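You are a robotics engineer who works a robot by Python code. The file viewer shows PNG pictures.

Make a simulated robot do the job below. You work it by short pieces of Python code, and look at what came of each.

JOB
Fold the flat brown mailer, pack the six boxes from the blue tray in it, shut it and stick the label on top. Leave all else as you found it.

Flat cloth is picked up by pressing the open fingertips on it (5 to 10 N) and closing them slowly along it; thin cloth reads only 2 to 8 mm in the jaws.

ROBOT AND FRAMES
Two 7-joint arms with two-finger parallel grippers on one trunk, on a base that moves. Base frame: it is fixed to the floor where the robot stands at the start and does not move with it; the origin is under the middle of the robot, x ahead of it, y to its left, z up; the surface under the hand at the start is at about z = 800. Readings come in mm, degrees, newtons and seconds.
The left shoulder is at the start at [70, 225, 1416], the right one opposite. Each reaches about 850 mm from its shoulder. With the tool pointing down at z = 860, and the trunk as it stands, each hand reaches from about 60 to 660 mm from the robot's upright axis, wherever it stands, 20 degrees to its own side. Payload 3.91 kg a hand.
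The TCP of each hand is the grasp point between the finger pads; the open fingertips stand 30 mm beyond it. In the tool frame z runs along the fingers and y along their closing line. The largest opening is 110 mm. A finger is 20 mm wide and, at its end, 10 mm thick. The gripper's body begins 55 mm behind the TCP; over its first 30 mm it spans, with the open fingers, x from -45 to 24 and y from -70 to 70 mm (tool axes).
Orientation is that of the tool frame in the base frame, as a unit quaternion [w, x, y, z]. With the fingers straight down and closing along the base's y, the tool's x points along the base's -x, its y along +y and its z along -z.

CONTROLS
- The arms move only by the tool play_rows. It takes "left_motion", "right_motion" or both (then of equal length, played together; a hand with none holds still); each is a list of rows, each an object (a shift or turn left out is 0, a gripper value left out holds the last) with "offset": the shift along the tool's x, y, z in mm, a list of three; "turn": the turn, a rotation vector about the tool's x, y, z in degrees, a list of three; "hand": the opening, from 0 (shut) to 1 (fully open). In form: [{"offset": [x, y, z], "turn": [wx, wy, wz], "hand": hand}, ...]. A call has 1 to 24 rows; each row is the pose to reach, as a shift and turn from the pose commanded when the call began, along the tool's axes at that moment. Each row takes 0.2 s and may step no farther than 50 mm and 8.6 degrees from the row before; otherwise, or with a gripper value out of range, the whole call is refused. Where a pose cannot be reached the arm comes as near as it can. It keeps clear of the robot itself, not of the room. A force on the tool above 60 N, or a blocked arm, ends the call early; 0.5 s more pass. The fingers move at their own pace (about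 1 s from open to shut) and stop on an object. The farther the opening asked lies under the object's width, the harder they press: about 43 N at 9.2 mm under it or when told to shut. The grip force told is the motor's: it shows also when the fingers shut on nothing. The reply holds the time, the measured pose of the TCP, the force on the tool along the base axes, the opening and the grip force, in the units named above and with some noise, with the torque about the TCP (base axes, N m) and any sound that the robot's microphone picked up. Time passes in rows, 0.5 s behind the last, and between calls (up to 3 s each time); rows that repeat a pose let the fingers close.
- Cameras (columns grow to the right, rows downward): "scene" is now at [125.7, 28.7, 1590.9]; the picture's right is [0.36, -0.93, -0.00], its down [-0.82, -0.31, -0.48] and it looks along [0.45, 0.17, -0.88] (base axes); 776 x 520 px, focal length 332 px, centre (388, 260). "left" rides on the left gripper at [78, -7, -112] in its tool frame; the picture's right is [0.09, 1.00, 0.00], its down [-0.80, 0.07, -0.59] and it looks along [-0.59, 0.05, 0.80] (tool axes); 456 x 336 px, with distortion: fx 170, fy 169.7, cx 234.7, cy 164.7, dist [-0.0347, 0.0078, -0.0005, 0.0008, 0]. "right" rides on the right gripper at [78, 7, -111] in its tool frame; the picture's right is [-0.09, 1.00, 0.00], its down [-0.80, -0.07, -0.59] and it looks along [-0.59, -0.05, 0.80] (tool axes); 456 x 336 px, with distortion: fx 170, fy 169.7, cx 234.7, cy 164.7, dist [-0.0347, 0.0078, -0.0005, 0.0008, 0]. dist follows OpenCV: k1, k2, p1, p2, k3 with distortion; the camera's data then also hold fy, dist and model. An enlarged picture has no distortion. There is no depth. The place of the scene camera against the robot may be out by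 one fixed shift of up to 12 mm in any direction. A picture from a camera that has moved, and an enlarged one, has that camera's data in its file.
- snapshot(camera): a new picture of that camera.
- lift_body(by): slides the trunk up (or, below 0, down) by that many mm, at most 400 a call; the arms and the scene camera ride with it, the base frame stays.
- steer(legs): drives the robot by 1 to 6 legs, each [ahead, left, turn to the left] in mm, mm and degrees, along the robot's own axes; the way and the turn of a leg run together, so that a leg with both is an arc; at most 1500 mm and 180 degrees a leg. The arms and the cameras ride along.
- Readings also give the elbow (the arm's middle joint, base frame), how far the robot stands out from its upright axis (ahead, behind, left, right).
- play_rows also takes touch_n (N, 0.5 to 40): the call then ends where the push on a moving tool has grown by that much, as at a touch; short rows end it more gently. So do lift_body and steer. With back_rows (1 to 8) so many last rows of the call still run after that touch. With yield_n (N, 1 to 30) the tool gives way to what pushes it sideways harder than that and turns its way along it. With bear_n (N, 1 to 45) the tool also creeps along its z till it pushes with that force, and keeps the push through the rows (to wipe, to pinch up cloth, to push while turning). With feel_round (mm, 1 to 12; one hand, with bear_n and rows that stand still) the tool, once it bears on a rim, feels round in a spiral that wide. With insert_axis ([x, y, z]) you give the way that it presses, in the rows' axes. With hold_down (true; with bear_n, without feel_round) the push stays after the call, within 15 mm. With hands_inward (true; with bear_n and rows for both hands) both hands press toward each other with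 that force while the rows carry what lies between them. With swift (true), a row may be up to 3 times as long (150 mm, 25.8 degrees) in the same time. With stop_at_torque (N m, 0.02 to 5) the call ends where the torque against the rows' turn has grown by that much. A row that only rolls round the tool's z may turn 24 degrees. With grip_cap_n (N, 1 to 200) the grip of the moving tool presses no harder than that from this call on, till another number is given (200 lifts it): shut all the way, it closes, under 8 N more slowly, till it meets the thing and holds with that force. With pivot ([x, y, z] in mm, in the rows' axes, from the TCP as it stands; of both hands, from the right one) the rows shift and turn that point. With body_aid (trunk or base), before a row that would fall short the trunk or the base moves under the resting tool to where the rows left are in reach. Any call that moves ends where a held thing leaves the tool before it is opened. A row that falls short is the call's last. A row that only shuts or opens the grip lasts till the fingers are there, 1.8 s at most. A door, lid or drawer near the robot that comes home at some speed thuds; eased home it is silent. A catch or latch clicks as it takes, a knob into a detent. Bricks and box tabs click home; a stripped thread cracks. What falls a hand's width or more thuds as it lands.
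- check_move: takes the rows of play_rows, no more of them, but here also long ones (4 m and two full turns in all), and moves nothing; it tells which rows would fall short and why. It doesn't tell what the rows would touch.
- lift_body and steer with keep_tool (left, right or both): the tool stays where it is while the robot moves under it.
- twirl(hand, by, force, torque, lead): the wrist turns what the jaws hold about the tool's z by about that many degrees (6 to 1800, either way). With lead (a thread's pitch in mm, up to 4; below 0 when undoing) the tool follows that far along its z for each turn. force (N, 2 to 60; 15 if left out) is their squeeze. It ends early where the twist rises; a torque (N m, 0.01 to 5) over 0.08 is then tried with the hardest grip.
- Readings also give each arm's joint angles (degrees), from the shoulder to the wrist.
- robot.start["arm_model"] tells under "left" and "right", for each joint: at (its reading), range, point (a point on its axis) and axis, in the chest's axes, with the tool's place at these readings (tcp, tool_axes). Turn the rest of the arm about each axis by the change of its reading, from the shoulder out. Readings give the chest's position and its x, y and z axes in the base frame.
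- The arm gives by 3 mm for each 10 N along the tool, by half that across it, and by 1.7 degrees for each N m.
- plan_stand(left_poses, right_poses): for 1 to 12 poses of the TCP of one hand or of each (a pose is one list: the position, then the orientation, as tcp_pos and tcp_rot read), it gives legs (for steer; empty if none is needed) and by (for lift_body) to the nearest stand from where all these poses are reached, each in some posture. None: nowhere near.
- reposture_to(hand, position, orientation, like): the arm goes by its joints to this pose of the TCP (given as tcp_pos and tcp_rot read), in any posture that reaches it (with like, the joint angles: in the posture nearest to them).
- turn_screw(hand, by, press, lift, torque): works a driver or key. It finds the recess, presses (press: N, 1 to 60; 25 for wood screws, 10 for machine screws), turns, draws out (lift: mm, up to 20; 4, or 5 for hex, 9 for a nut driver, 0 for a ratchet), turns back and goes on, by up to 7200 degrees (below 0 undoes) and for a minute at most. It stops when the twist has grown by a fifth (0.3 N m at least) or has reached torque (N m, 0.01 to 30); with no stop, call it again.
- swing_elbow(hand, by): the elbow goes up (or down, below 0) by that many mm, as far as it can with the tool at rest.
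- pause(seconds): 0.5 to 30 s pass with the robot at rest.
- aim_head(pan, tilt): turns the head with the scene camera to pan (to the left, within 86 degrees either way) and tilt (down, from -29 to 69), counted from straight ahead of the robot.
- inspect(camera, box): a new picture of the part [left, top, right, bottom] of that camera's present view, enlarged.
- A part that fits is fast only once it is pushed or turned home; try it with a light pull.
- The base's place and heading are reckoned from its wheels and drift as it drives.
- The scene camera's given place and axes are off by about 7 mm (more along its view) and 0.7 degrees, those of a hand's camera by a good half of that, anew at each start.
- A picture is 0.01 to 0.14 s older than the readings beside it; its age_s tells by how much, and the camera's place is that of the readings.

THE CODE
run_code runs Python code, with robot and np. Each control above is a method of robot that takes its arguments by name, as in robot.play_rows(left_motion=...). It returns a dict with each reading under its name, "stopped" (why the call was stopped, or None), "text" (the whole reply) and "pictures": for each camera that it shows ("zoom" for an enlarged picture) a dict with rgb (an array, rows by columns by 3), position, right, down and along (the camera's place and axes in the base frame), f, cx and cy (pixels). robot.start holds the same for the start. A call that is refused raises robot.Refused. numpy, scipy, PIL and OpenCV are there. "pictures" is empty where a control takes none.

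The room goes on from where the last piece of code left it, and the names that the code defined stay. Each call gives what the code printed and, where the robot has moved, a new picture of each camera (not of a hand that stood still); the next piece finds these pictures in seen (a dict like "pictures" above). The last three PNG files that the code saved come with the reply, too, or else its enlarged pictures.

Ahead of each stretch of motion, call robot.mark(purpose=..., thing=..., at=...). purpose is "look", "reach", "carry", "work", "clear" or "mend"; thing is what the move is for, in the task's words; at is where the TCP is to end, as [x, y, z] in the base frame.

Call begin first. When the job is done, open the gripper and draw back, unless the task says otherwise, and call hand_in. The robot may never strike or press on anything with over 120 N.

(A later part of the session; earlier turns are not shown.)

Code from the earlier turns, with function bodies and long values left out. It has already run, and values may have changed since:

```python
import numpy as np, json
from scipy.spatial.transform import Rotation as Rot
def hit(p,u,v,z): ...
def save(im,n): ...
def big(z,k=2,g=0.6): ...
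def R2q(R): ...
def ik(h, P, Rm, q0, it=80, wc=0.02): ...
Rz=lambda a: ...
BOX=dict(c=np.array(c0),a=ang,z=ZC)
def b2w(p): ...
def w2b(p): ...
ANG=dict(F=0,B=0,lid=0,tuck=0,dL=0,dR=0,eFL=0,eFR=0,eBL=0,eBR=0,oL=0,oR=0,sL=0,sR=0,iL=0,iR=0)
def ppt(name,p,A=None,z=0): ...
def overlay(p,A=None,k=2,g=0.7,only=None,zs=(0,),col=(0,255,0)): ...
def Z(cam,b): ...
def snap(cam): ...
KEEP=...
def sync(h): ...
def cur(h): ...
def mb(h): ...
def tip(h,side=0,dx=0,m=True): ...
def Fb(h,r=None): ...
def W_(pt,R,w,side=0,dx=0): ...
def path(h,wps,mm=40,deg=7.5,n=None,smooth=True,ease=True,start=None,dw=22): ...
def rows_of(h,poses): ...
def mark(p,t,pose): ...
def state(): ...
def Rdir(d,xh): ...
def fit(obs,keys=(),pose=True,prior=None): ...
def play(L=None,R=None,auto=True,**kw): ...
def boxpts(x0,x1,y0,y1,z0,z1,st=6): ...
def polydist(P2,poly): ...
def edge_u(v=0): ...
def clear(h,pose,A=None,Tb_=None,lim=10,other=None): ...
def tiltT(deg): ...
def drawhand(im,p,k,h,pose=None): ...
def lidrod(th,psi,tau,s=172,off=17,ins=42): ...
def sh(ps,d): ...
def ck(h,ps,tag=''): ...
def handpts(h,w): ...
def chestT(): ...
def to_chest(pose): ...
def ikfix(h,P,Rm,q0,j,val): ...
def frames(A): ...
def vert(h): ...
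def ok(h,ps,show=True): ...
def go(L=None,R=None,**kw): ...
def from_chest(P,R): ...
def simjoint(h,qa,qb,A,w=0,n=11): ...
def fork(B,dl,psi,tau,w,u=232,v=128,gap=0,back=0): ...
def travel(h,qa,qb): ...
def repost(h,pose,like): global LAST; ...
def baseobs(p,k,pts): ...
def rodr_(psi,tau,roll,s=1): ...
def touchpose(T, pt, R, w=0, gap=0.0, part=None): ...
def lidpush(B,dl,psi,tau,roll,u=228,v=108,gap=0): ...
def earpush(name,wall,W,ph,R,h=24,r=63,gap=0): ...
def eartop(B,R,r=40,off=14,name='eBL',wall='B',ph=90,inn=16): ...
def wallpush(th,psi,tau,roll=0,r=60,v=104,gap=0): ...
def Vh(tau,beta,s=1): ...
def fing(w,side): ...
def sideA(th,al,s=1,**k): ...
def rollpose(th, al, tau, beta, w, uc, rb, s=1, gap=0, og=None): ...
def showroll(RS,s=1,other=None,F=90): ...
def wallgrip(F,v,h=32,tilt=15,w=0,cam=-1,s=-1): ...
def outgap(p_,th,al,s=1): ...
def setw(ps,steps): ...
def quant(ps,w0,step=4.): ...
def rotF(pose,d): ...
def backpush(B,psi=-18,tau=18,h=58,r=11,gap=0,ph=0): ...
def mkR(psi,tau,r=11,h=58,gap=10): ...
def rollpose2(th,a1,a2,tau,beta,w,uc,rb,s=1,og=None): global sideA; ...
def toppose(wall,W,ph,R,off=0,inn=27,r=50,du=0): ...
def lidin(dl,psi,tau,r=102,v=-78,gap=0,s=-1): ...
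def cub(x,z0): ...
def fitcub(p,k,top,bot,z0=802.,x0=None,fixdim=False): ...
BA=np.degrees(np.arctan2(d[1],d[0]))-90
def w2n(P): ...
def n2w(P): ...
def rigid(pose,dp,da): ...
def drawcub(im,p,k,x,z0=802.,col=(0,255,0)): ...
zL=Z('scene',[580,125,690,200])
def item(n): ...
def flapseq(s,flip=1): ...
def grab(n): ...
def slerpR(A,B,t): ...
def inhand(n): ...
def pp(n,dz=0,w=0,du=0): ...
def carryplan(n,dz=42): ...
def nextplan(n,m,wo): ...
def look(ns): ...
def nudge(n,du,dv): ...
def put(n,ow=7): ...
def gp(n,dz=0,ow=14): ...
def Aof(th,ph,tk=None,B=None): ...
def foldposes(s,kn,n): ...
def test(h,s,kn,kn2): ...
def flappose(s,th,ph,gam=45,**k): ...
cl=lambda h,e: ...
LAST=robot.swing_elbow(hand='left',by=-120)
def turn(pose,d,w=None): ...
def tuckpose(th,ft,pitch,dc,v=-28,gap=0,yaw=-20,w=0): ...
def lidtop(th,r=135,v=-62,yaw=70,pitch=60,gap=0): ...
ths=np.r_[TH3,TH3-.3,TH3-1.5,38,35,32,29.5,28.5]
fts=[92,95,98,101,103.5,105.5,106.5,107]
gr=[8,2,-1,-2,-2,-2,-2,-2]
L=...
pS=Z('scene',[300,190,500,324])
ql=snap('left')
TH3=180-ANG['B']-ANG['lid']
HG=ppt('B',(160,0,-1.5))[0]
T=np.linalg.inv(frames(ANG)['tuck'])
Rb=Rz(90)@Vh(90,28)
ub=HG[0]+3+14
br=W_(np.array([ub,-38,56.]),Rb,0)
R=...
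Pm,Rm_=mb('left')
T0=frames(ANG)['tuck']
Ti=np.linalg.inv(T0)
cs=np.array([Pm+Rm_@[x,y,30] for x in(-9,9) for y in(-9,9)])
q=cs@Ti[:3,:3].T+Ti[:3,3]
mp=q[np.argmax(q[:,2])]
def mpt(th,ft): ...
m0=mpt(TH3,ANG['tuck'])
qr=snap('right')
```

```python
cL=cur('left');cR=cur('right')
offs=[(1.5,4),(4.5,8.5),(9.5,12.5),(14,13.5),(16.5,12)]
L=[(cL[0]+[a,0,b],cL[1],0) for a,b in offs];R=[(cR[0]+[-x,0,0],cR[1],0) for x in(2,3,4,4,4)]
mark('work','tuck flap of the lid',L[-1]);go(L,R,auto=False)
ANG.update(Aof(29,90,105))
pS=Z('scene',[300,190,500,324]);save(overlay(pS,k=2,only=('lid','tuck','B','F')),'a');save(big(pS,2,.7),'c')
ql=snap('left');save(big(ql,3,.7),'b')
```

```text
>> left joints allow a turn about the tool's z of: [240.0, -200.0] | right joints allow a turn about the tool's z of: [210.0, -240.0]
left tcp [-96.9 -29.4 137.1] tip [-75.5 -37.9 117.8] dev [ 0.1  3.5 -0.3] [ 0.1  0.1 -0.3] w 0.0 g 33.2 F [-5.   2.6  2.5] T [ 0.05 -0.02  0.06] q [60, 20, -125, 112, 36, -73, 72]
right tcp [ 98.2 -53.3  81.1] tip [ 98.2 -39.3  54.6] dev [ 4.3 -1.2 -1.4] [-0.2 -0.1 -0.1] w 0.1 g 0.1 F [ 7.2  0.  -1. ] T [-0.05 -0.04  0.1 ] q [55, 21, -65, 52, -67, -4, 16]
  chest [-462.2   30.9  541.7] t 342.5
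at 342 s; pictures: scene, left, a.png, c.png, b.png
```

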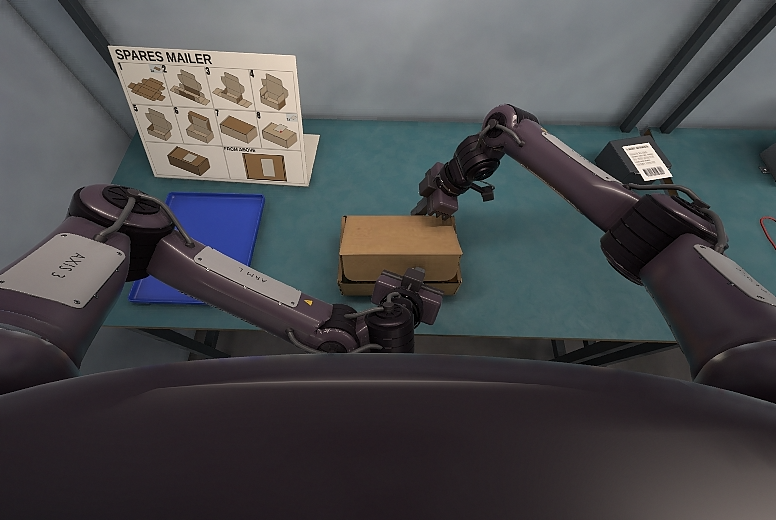

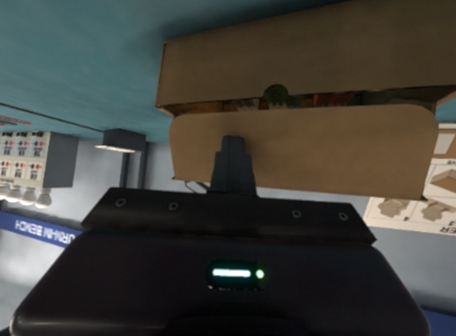

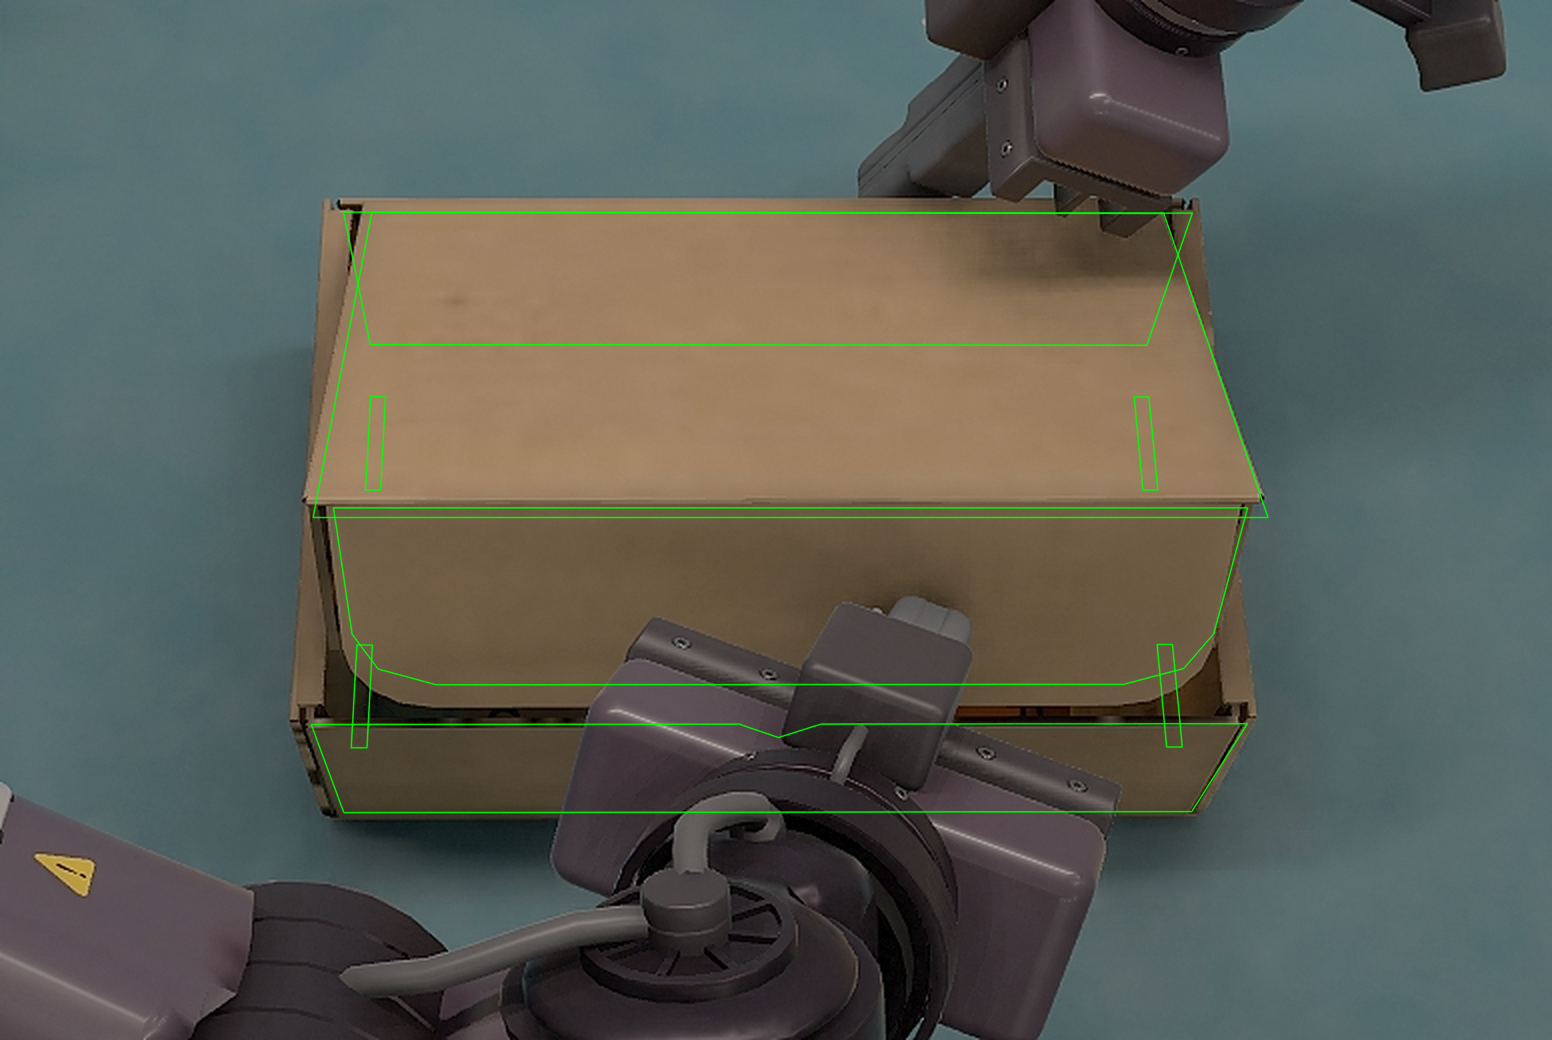

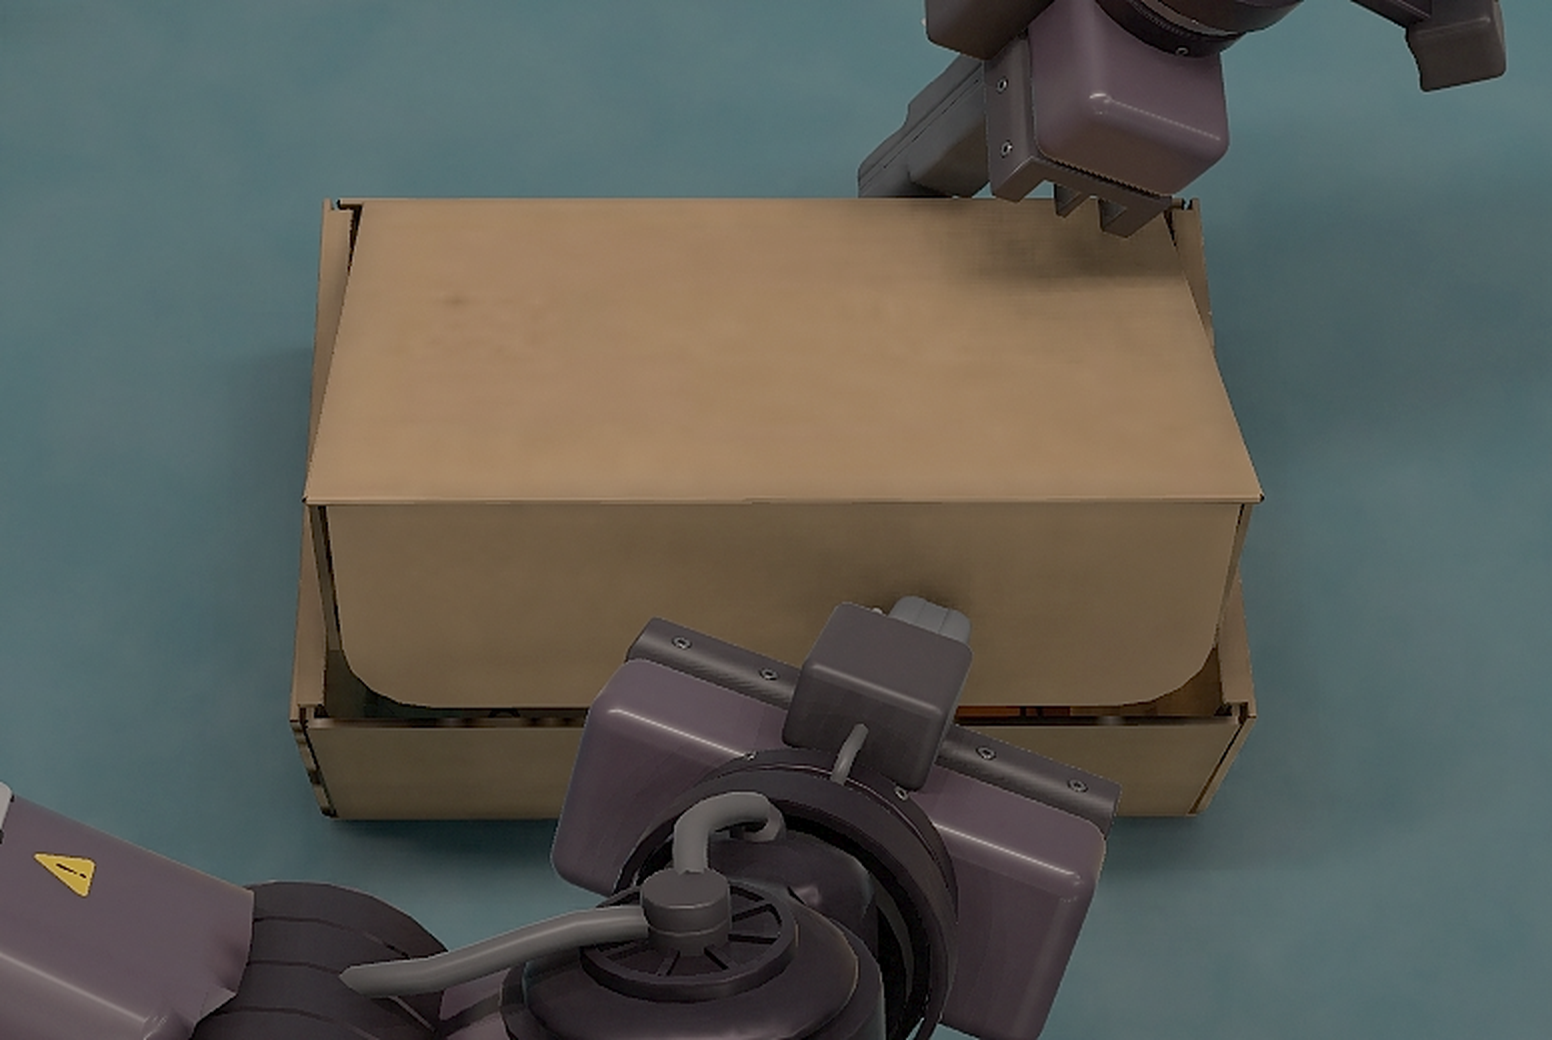

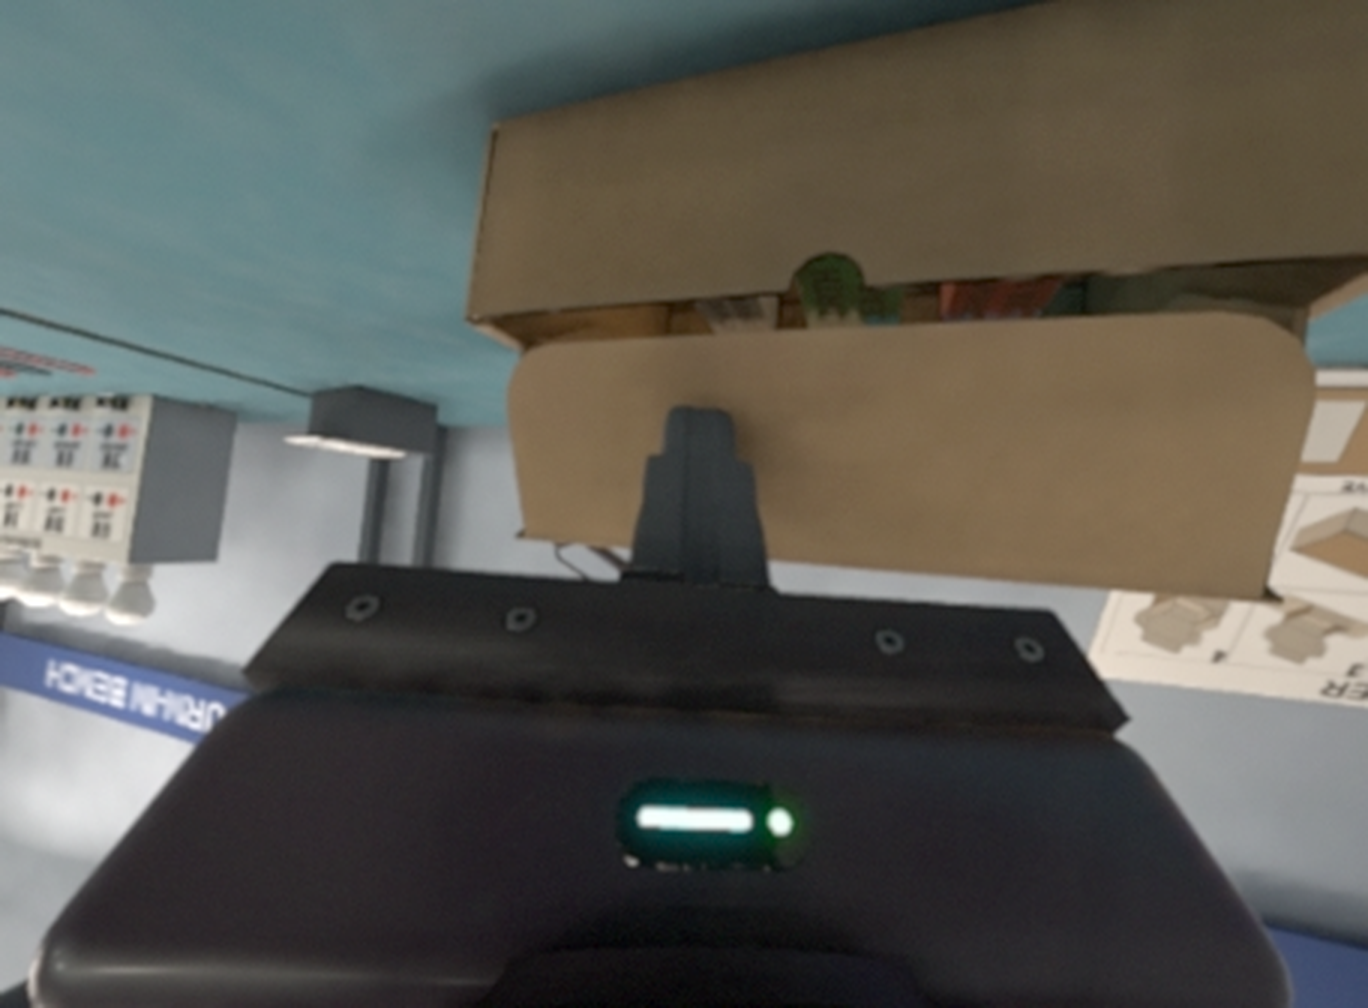

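```python
fit(baseobs(pS,2,[((1197,816),'base',(-83,-128.5,-3)),((333,819),'base',(-83,128.5,-3)),((339,203),'B',(160,125.7,-1.5)),((1184,202),'B',(160,-125.7,-1.5)),((302,722),'F',(-160,125.7,-1.5)),((1245,720),'F',(-160,-125.7,-1.5)),((307,498),'lid',(319.5,117.5,-1.5)),((1261,497),'lid',(319.5,-117.5,-1.5)),((432,708),'tuck',(392,92,-3)),((1128,706),'tuck',(392,-92,-3))])+baseobs(ql,3,[((498,125),'base',(-83,-128.5,-3)),((474,320),'F',(-160,-125.7,-1.5)),((520,536),'lid',(319.5,-117.5,-1.5)),((1275,597),'lid',(319.5,117.5,-1.5)),((1232,313),'tuck',(392,92,-3)),((553,345),'tuck',(392,-92,-3))]),keys=('lid','tuck','F','B'))
TH3=180-ANG['B']-ANG['lid'];HG=ppt('B',(160,0,-1.5))[0];print(TH3,ANG['tuck'],'wall',ppt('F',(-160,0,0)),HG,'tuck tip',ppt('tuck',(392,0,-3)))
Pm,Rm_=mb('left');Ti=np.linalg.inv(frames(ANG)['tuck'])
cs=np.array([Pm+Rm_@[x,y,30] for x in(-9,9) for y in(-9,9)]);q=cs@Ti[:3,:3].T+Ti[:3,3];print((q-[319.5,0,-3]).round(1),cs.round(1))
mp=q[np.argmax(q[:,2])];mp[2]=-3;m0=mpt(TH3,ANG['tuck'])
for th,ft in[(29,104),(27,105),(24,105),(21,105),(19,104)]:print(th,ft,(mpt(th,ft)-m0).round(1),ppt('tuck',(392,0,-3),Aof(th,90,ft)).round(1))
```

```text
shift [2.7 1.1 0.2] {'lid': np.float64(61.9), 'tuck': np.float64(98.0), 'F': np.float64(87.4), 'B': np.float64(89.2)} res [0.1, -0.8, -0.3, -0.7, 0.3, -2.0, 0.6, -2.0, 1.7, -0.1, -0.4, -0.4, 0.7, 0.1, 0.5, -0.2, -0.2, -0.9, -0.9, -0.9, -1.3, -0.8, -1.0, 0.3, -0.7, 0.7, 3.5, 1.6, 0.9, -0.8, -1.4, -0.5]
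28.90077622884592 98.00743944151691 wall [[-83.50679443   0.          76.98867929]] [82.589595    0.         76.99243774] tuck tip [[-84.3029498    0.          86.87998193]]
[[ 34.4 -49.2  -6. ]
 [ 32.  -32.5   0.2]
 [ 51.1 -44.9 -11.1]
 [ 48.7 -28.2  -4.9]] [[-76.3 -49.2 124.7]
 [-69.6 -32.5 124.7]
 [-87.1 -44.9 110.9]
 [-80.4 -28.2 110.9]]
29 104 [ 3.2  0.  -0.9] [[-77.1   0.   84.7]]
27 105 [ 2.2  0.  -6.3] [[-76.1   0.   78.8]]
24 105 [  0.2   0.  -14.2] [[-75.9   0.   70.5]]
21 105 [ -1.3   0.  -22.2] [[-75.4   0.   62.2]]
19 104 [ -2.7   0.  -27.5] [[-76.    0.   56.8]]
at 342 s; pictures: none, as the robot has not moved
```

```python
cL=cur('left')
offs=[(2.5,0),(4.7,-1.5),(4.7,-6),(3.2,-13),(1.2,-20),(-1,-26)]
L=[(cL[0]+[a,0,b],cL[1],0) for a,b in offs]
mark('work','tuck flap of the lid',L[-1]);go(L,auto=False)
pS=Z('scene',[300,190,500,324]);save(big(pS,2,.7),'a')
ql=snap('left');save(big(ql,2,.7),'b')
```

```text
>> left joints allow a turn about the tool's z of: [220.0, -190.0]
left tcp [-101.2  -30.6  111. ] tip [-79.9 -39.2  91.7] dev [-0.5  3.1 -0.4] [-0.   0.1 -0.5] w 0.0 g 33.2 F [-4.9 -2.   2.5] T [ 0.    0.   -0.06] q [58, 18, -127, 108, 38, -70, 73]
right tcp [ 95.3 -55.   81.3] tip [ 95.4 -41.   54.8] dev [ 4.3 -1.6 -1.2] [-0.1 -0.  -0.1] w 0.1 g 0.0 F [4.9 1.  0.5] T [ 0.03 -0.04  0.03] q [55, 21, -65, 52, -67, -4, 16]
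  chest [-465.4   30.3  540.9] t 344.1
at 344 s; pictures: scene, left, a.png, b.png
```

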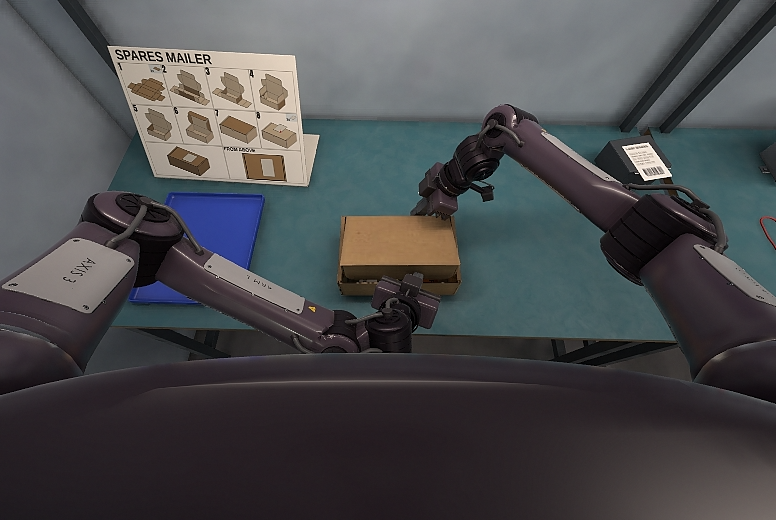

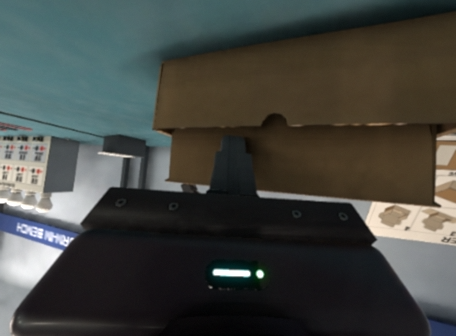

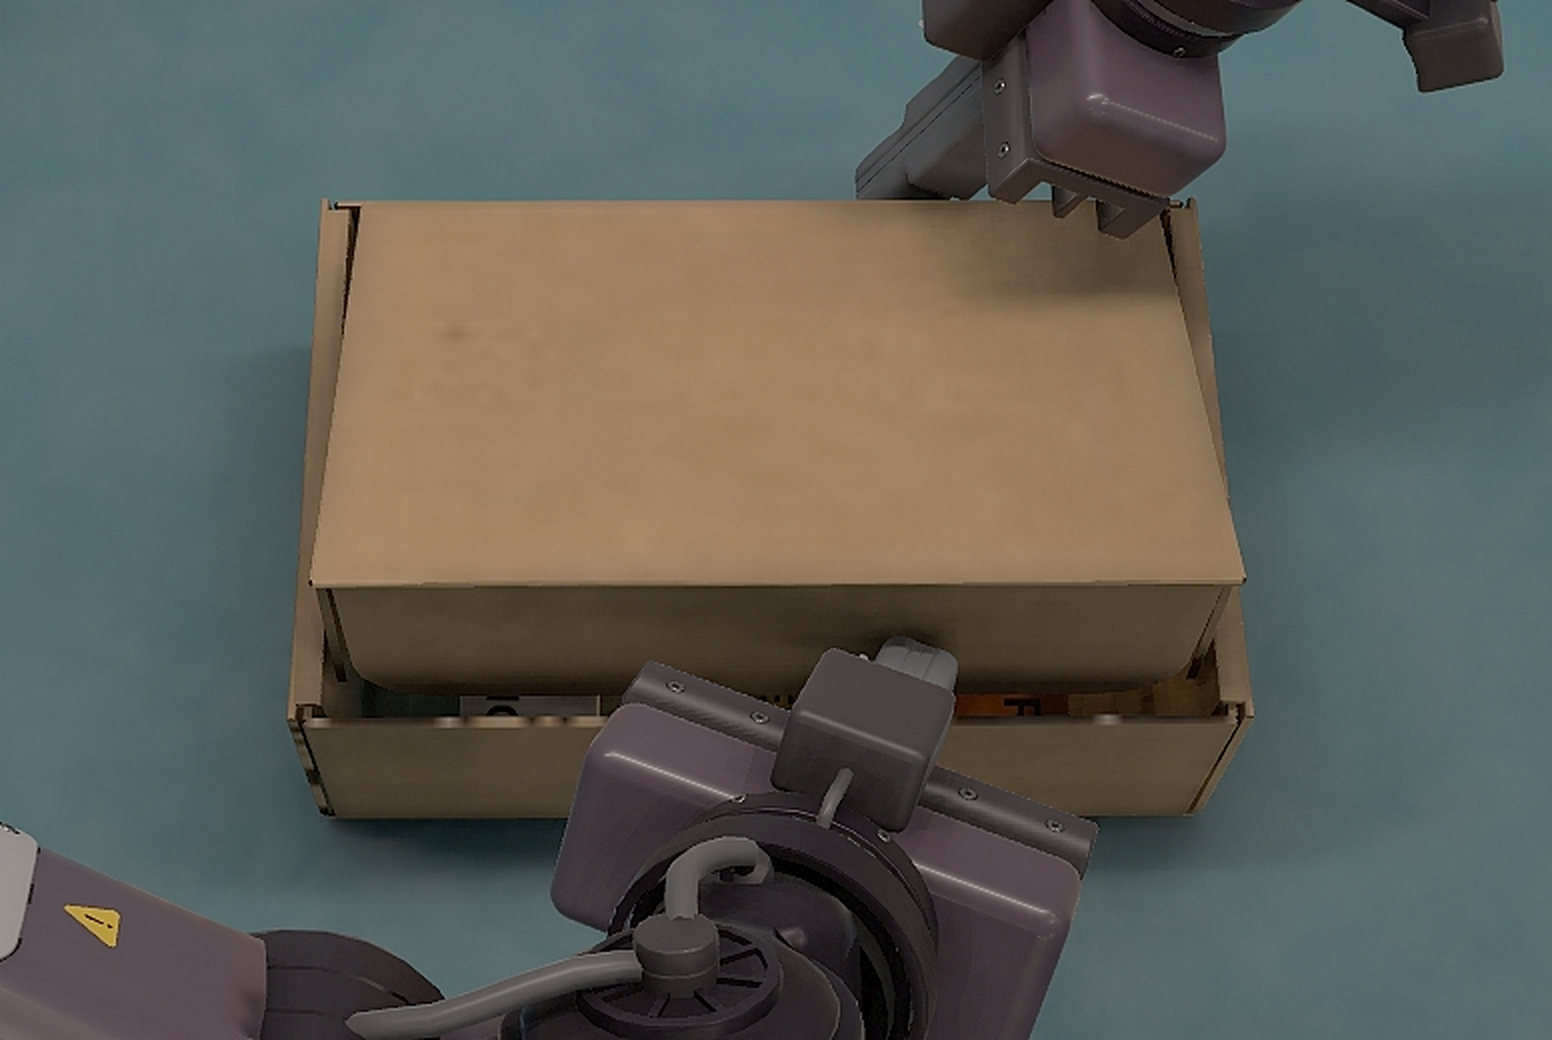

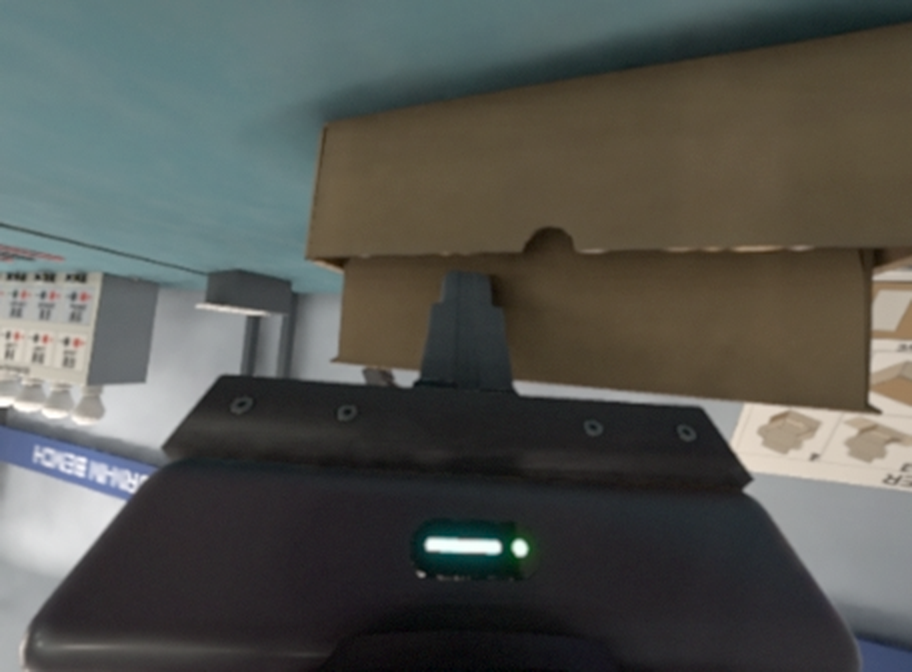

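```python
zL2=Z('scene',[585,130,685,197]);save(big(zL2,2,.8),'a')
x,r=fitcub(zL,2,[(418,220),(977,139),(1279,556),(700,662)],[(204,492),None,(997,817),(455,904)],z0=799.5,x0=[*n2w([490,-410,0])[:2],BA+8,110,110,90]);FD=x
print('feeder',w2n([x[0],x[1],0]).round(1),round(x[2]-BA,1),x[3:].round(1),r)
zt=799.5+x[5]
LC=np.array([hit(zL,u/2,v/2,zt+1) for u,v in[(590,301),(955,245),(1287,712),(901,776)]])
def tof(P):return (np.asarray(P)-[FD[0],FD[1],0])@Rz(FD[2])
print(tof(LC).round(1));print('plate',tof([hit(zL,u/2,v/2,zt-1) for u,v in[(750,650),(1255,570),(1270,600),(767,682)]]).round(1))
print({k:(np.round(v['position']),v['rgb'].shape) for k,v in KEEP.items()})
save(big(KEEP['labS'],1.5,.8),'b');save(big(KEEP['labR'],2,.8),'c')
```

```text
feeder [ 472.  -394.1    0. ] 12.7 [107.4 116.9  72.9] 1.5184934337032825
[[ 28.2  37.  873.4]
 [ 28.4 -39.1 873.4]
 [-86.6 -38.2 873.4]
 [-86.9  38.3 873.4]]
plate [[-54.   48.  871.4]
 [-54.1 -53.5 871.4]
 [-61.1 -52.2 871.4]
 [-61.4  48.8 871.4]]
{'trayL': (array([ 648.,  626., 1074.]), (334, 456, 3)), 'trayL1': (array([ 648.,  626., 1074.]), (334, 456, 3)), 'trayL2': (array([ 648.,  626., 1074.]), (334, 456, 3)), 'trayS': (array([ 287.,  327., 1594.]), (520, 776, 3)), 'labS': (array([ 287.,  327., 1594.]), (520, 776, 3)), 'labR': (array([ 510.,  236., 1044.]), (334, 456, 3))}
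at 344 s; pictures: a.png, b.png, c.png
```

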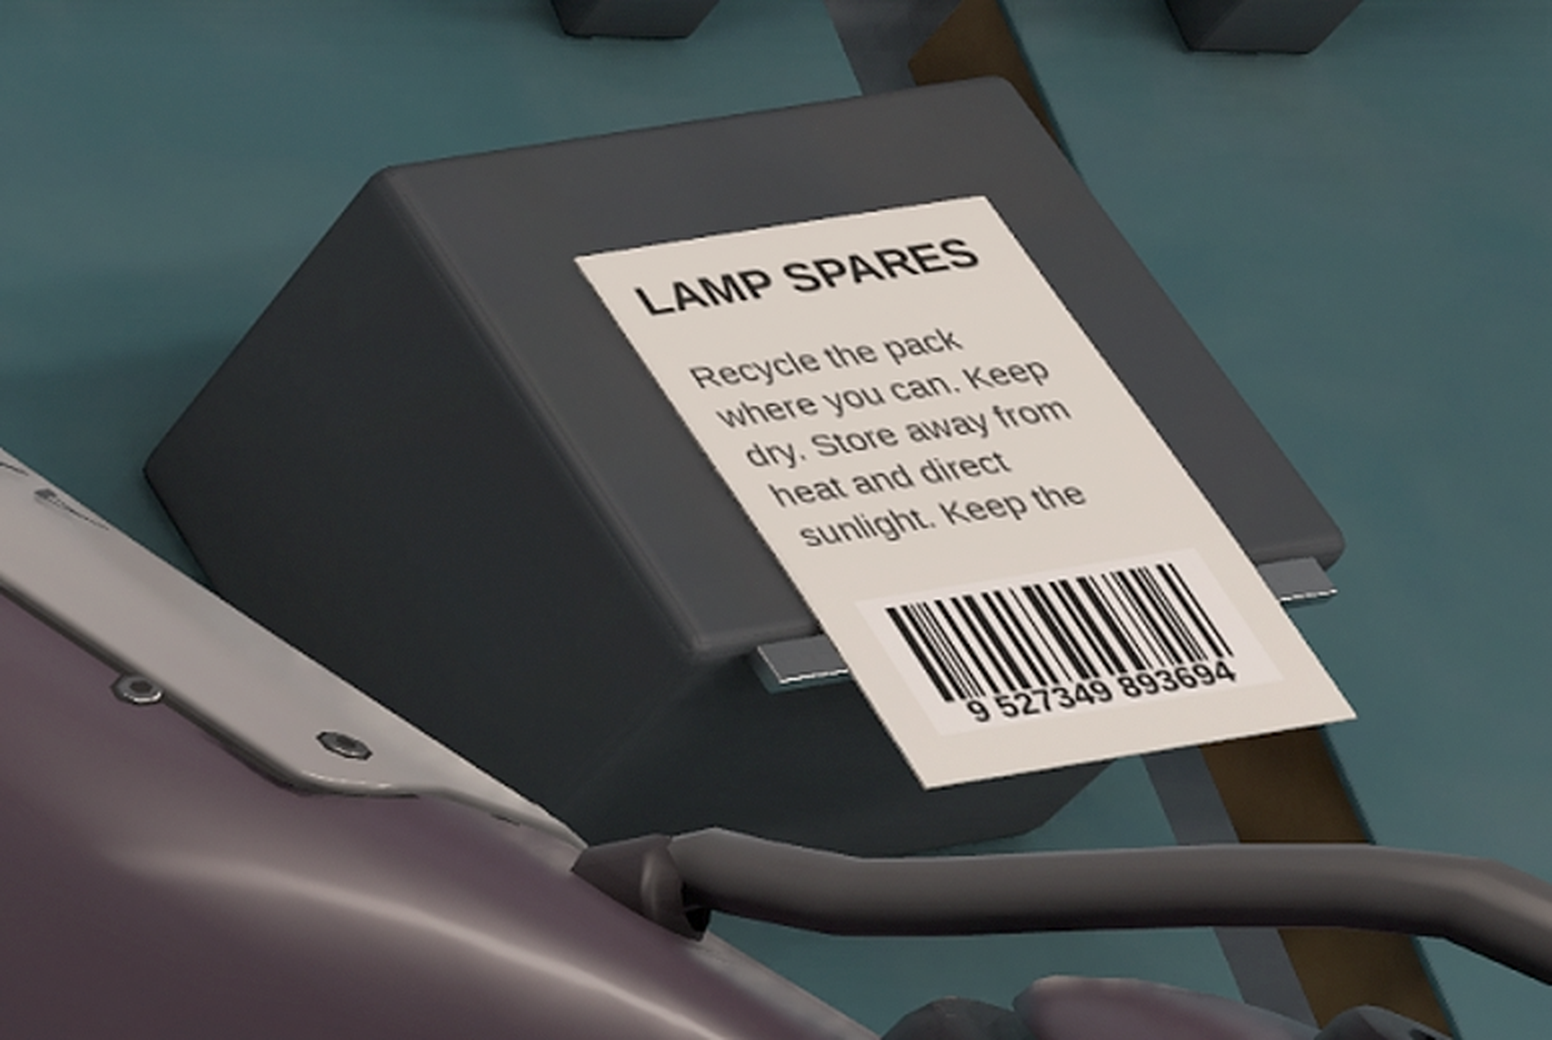

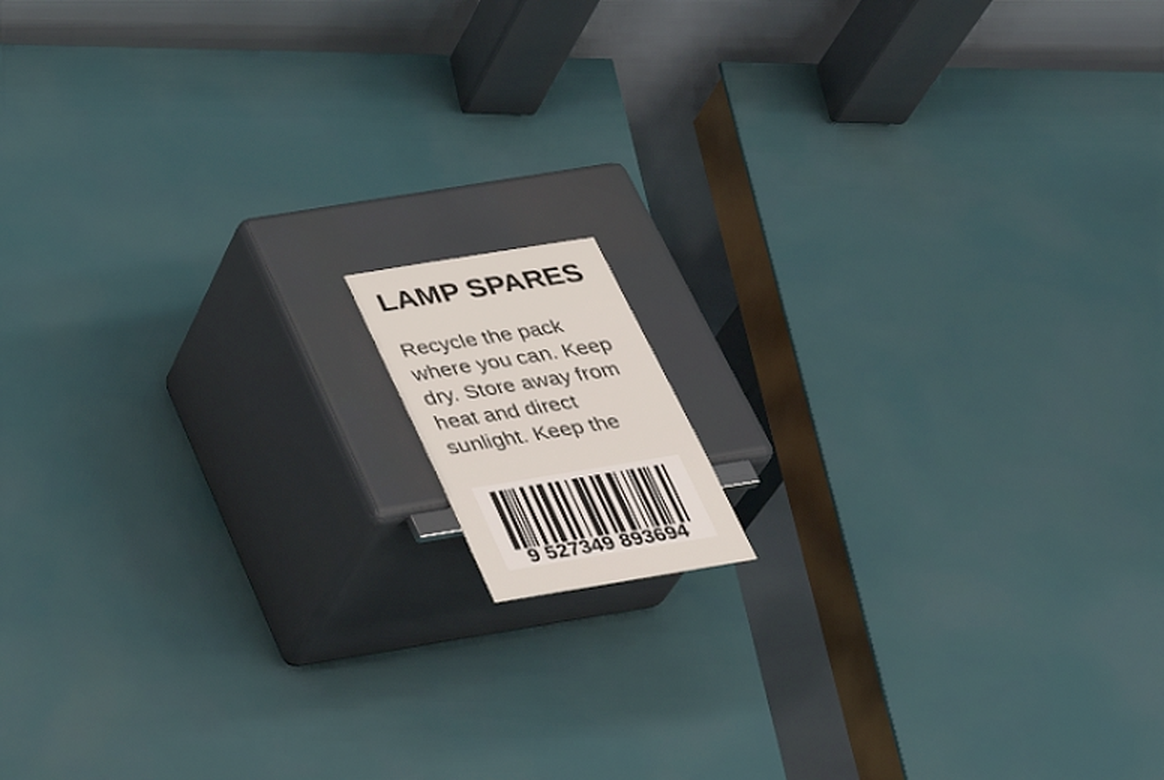

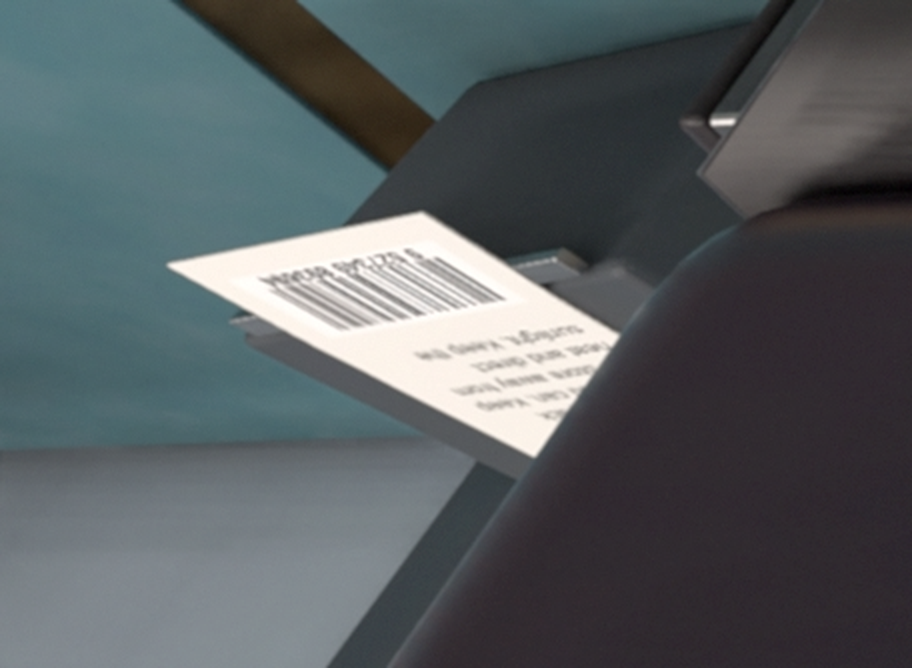

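```python
def RH(yaw,pitch,cam=-1):
    y,p_=np.radians([yaw,pitch]);d=np.array([np.cos(y)*np.cos(p_),np.sin(y)*np.cos(p_),-np.sin(p_)])
    return Rdir(d,cam*np.array([-np.sin(y),np.cos(y),0]))
def f2b(P):return w2b(np.asarray(P,float)@Rz(FD[2]).T+[FD[0],FD[1],0])
ZL=873.;GD=16
def pinch(back=0,dz=0,w=24,pitch=0):return W_(f2b([-86.7+GD-back,0,ZL+dz]),RH(FD[2]-BOX['a'],pitch),w)
placeL=W_(np.array([-57+GD+2,0,95.]),RH(0,9),0)
pressL=W_(np.array([48,0,82.]),Rz(-50)@Vh(90,20),0)
def wp(p_):return [float(v) for v in b2w(p_[0])]+[float(v) for v in R2q(Rot.from_matrix(Rz(BOX['a'])@p_[1]))]
r=robot.plan_stand(left_poses=[wp(pressL)],right_poses=[wp(pinch(60,10)),wp(pinch()),wp(pinch(10,40)),wp(placeL)]);print(r['text'][:600])
print('robot',w2n([*LAST['robot x, y, heading'][:2],0]).round(0),'box',w2n(b2w([0,0,0])).round(0),BOX['a']-BA)
def shiftp(p_,dX,dY,dZ):
    d=Rz(BA-BOX['a'])@np.array([dX,dY,dZ],float);return (p_[0]-d,p_[1],p_[2])
for dX,dY,dZ in[(0,-160,-100),(0,-200,-100),(0,-180,-130),(0,-240,-60),(0,-130,-170)]:
    q=LAST['right_joint angles'];st=cur('right');out=[]
    seq=[(st[0]+[8,0,90],st[1],0)]+[shiftp(x,dX,dY,dZ) for x in(pinch(70,10),pinch(),pinch(20,50),(placeL[0]+[-10,-150,40],placeL[1],0),placeL)]
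    for pose in seq:
        for ps in path('right',[pose],start=st,deg=20,mm=80):q,e,r_=ik('right',*to_chest(ps),q)
        st=pose;out.append((q.round(0).tolist(),round(e)))
    print((dX,dY,dZ),out[2],out[-1],robot.check_move(right_motion=rows_of('right',seq))['text'][:200])
```

```text
legs: [[-75.0, -225.0, 0.0]]
by: -300.0
robot [-298.  243.    0.] box [171. 231. 802.] 2.0696488939660522
(0, -160, -100) ([34.0, 43.0, -57.0, 30.0, 31.0, 39.0, -11.0], 0) ([-7.0, -14.0, -68.0, 81.0, 68.0, 2.0, -96.0], 0) right hand would fall short: row 5, 6 (row 5: the arm would meet the other arm; short by 61.0 mm and 1.0 degrees; no clear posture reaches the last pose from here; it does with the base 0.0 mm ahead a
(0, -200, -100) ([32.0, 47.0, -63.0, 42.0, 35.0, 29.0, -10.0], 0) ([-2.0, -21.0, -73.0, 69.0, 73.0, -1.0, -91.0], 0) right hand would fall short: row 5, 6 (row 5: the arm would meet the other arm; short by 104.0 mm and 3.0 degrees; no clear posture reaches the last pose from here; it does with the base -71.0 mm ahea
(0, -180, -130) ([34.0, 52.0, -64.0, 47.0, 34.0, 27.0, -8.0], 0) ([-5.0, -17.0, -71.0, 81.0, 71.0, -1.0, -99.0], 0) right hand would fall short: row 5, 6 (row 5: the arm would meet the other arm; short by 58.0 mm and 1.0 degrees; no clear posture reaches the last pose from here; it does with the base -100.0 mm ahea
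(0, -240, -60) ([31.0, 39.0, -62.0, 35.0, 36.0, 30.0, -14.0], 0) ([8.0, -21.0, -83.0, 43.0, 79.0, -11.0, -73.0], 87) right hand would fall short: row 5, 6 (row 5: the arm would meet the other arm; short by 193.0 mm and 5.0 degrees; no clear posture reaches the last pose from here; it does with the base -100.0 mm ahe
(0, -130, -170) ([37.0, 57.0, -64.0, 44.0, 31.0, 32.0, -5.0], 0) ([-11.0, -11.0, -67.0, 99.0, 66.0, -2.0, -110.0], 0) right hand would fall short: row 5, 6 (row 5: the arm would meet the robot's body; short by 55.0 mm and 1.0 degrees; no clear posture reaches the last pose from here; it does with the base -71.0 mm ah
at 344 s; pictures: scene
```

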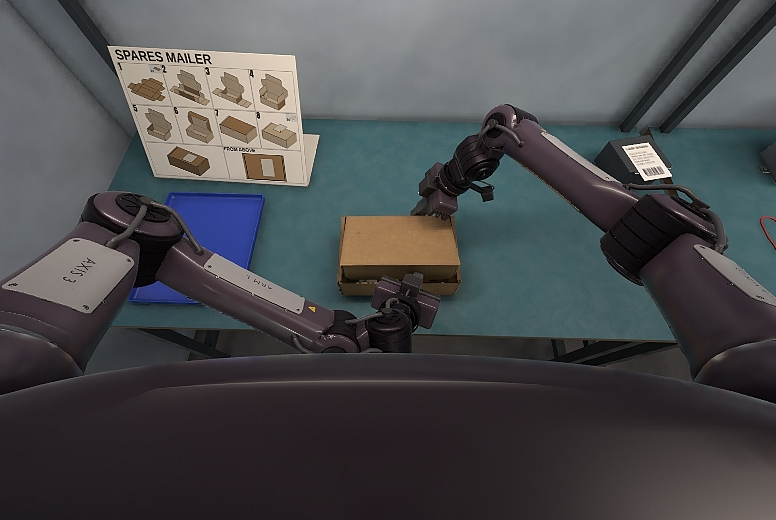

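```python
DRV=(30,-380,0)
preR=shiftp(pinch(70,22),*DRV);print(preR[0]+30*preR[1][:,2])
def lidtopL(th,r=143,v=-8,yaw=-30,pitch=62,gap=0):return lidtop(th,r,v,yaw,pitch,gap)
cL=cur('left');t0=tip('left',m=False);cR=cur('right');tR=tip('right',m=False);Rl_=lidtopL(20)[1]
wl=[W_(t0+[-14,0,3],cL[1],0),W_(np.array([-93,-34,138.]),slerpR(cL[1],Rl_,.45),0),W_(np.array([-72,-18,156.]),slerpR(cL[1],Rl_,.85),0),lidtopL(21,gap=8)]
L=path('left',wl,mm=24,deg=6)+[lidtopL(th) for th in(20,16,12,8,5)]
wr=[W_(tR+[9,-8,25],cR[1],0),W_(np.array([112,-80,118.]),slerpR(cR[1],preR[1],.12),0),W_(np.array([150,-190,135.]),slerpR(cR[1],preR[1],.55),24),preR]
R=quant(path('right',wr,mm=45,deg=8.3),0,step=20)
print(len(L),len(R),ok('left',L),ok('right',R))
print([(i,c) for i,c in enumerate(clear('right',p_,A=Aof(19,90,100),lim=20) for p_ in R) if c])
print([(i,c) for i,c in enumerate(clear('left',p_,A=Aof(20,90,100),lim=8) for p_ in L[:-4]) if c])
q=LAST['right_joint angles']
for ps in R:q,e,r_=ik('right',*to_chest(ps),q)
print(q.round(0),e)
```

```text
[ 123.54162786 -281.11793889   92.6       ]
12 13 True True
[(0, 'f+/B:4 f+/lid:5 f-/B:14 f-/lid:15')]
[(0, 'f+/tuck:7'), (7, 'f+/lid:1 f-/lid:-1 f-/tuck:4')]
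[ 13.  43. -61.  66.  46.  15. -29.] 8.934096617000521e-07
at 344 s; pictures: scene
```

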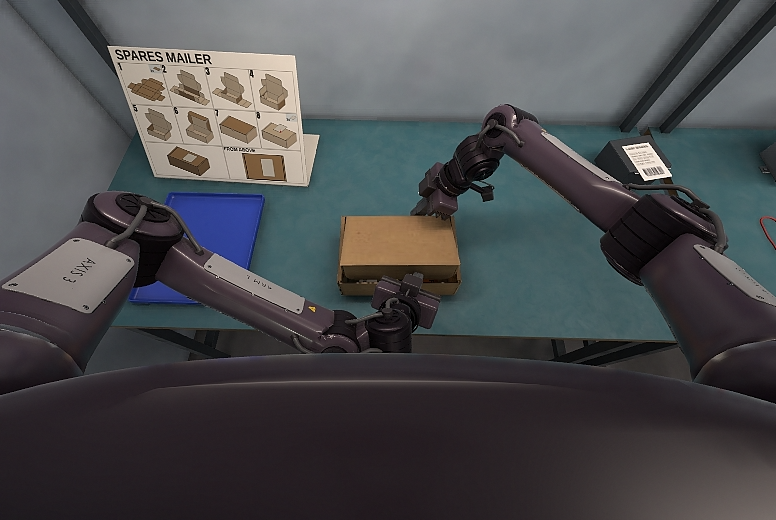

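```python
mark('work','lid of the mailer',L[-1]);go(L,R,auto=False);sync('right')
pS=Z('scene',[300,190,500,324]);save(big(pS,2,.7),'a')
print(tip('left').round(1),Fb('left').round(1))
```

```text
>> left joints allow a turn about the tool's z of: [340.0, -150.0] | right joints allow a turn about the tool's z of: [300.0, -170.0]
left tcp [-70.7   0.4 123.7] tip [-58.5  -6.6  97.2] dev [0.8 1.3 1.1] [ 0.2  0.1 -0.1] w 0.0 g 33.5 F [ 0.3 -0.7  1.8] T [-0.05 -0.01  0.02] q [5, 18, -47, 111, -19, -73, 42]
right tcp [  96.4 -286.7   90.9] tip [ 125.9 -281.3   90.7] dev [ 2.3 -0.1 -1.7] [ 0.   0.5 -0.3] w 24.3 g 0.1 F [ 0.  -0.2  0. ] T [ 0.   -0.02  0.03] q [15, 43, -66, 65, 48, 13, -26]
  chest [-466.7   27.9  542.6] t 347.7
[-58.5  -6.6  97.2] [ 0.3 -0.7  1.8]
at 348 s; pictures: scene, right, left, a.png
```

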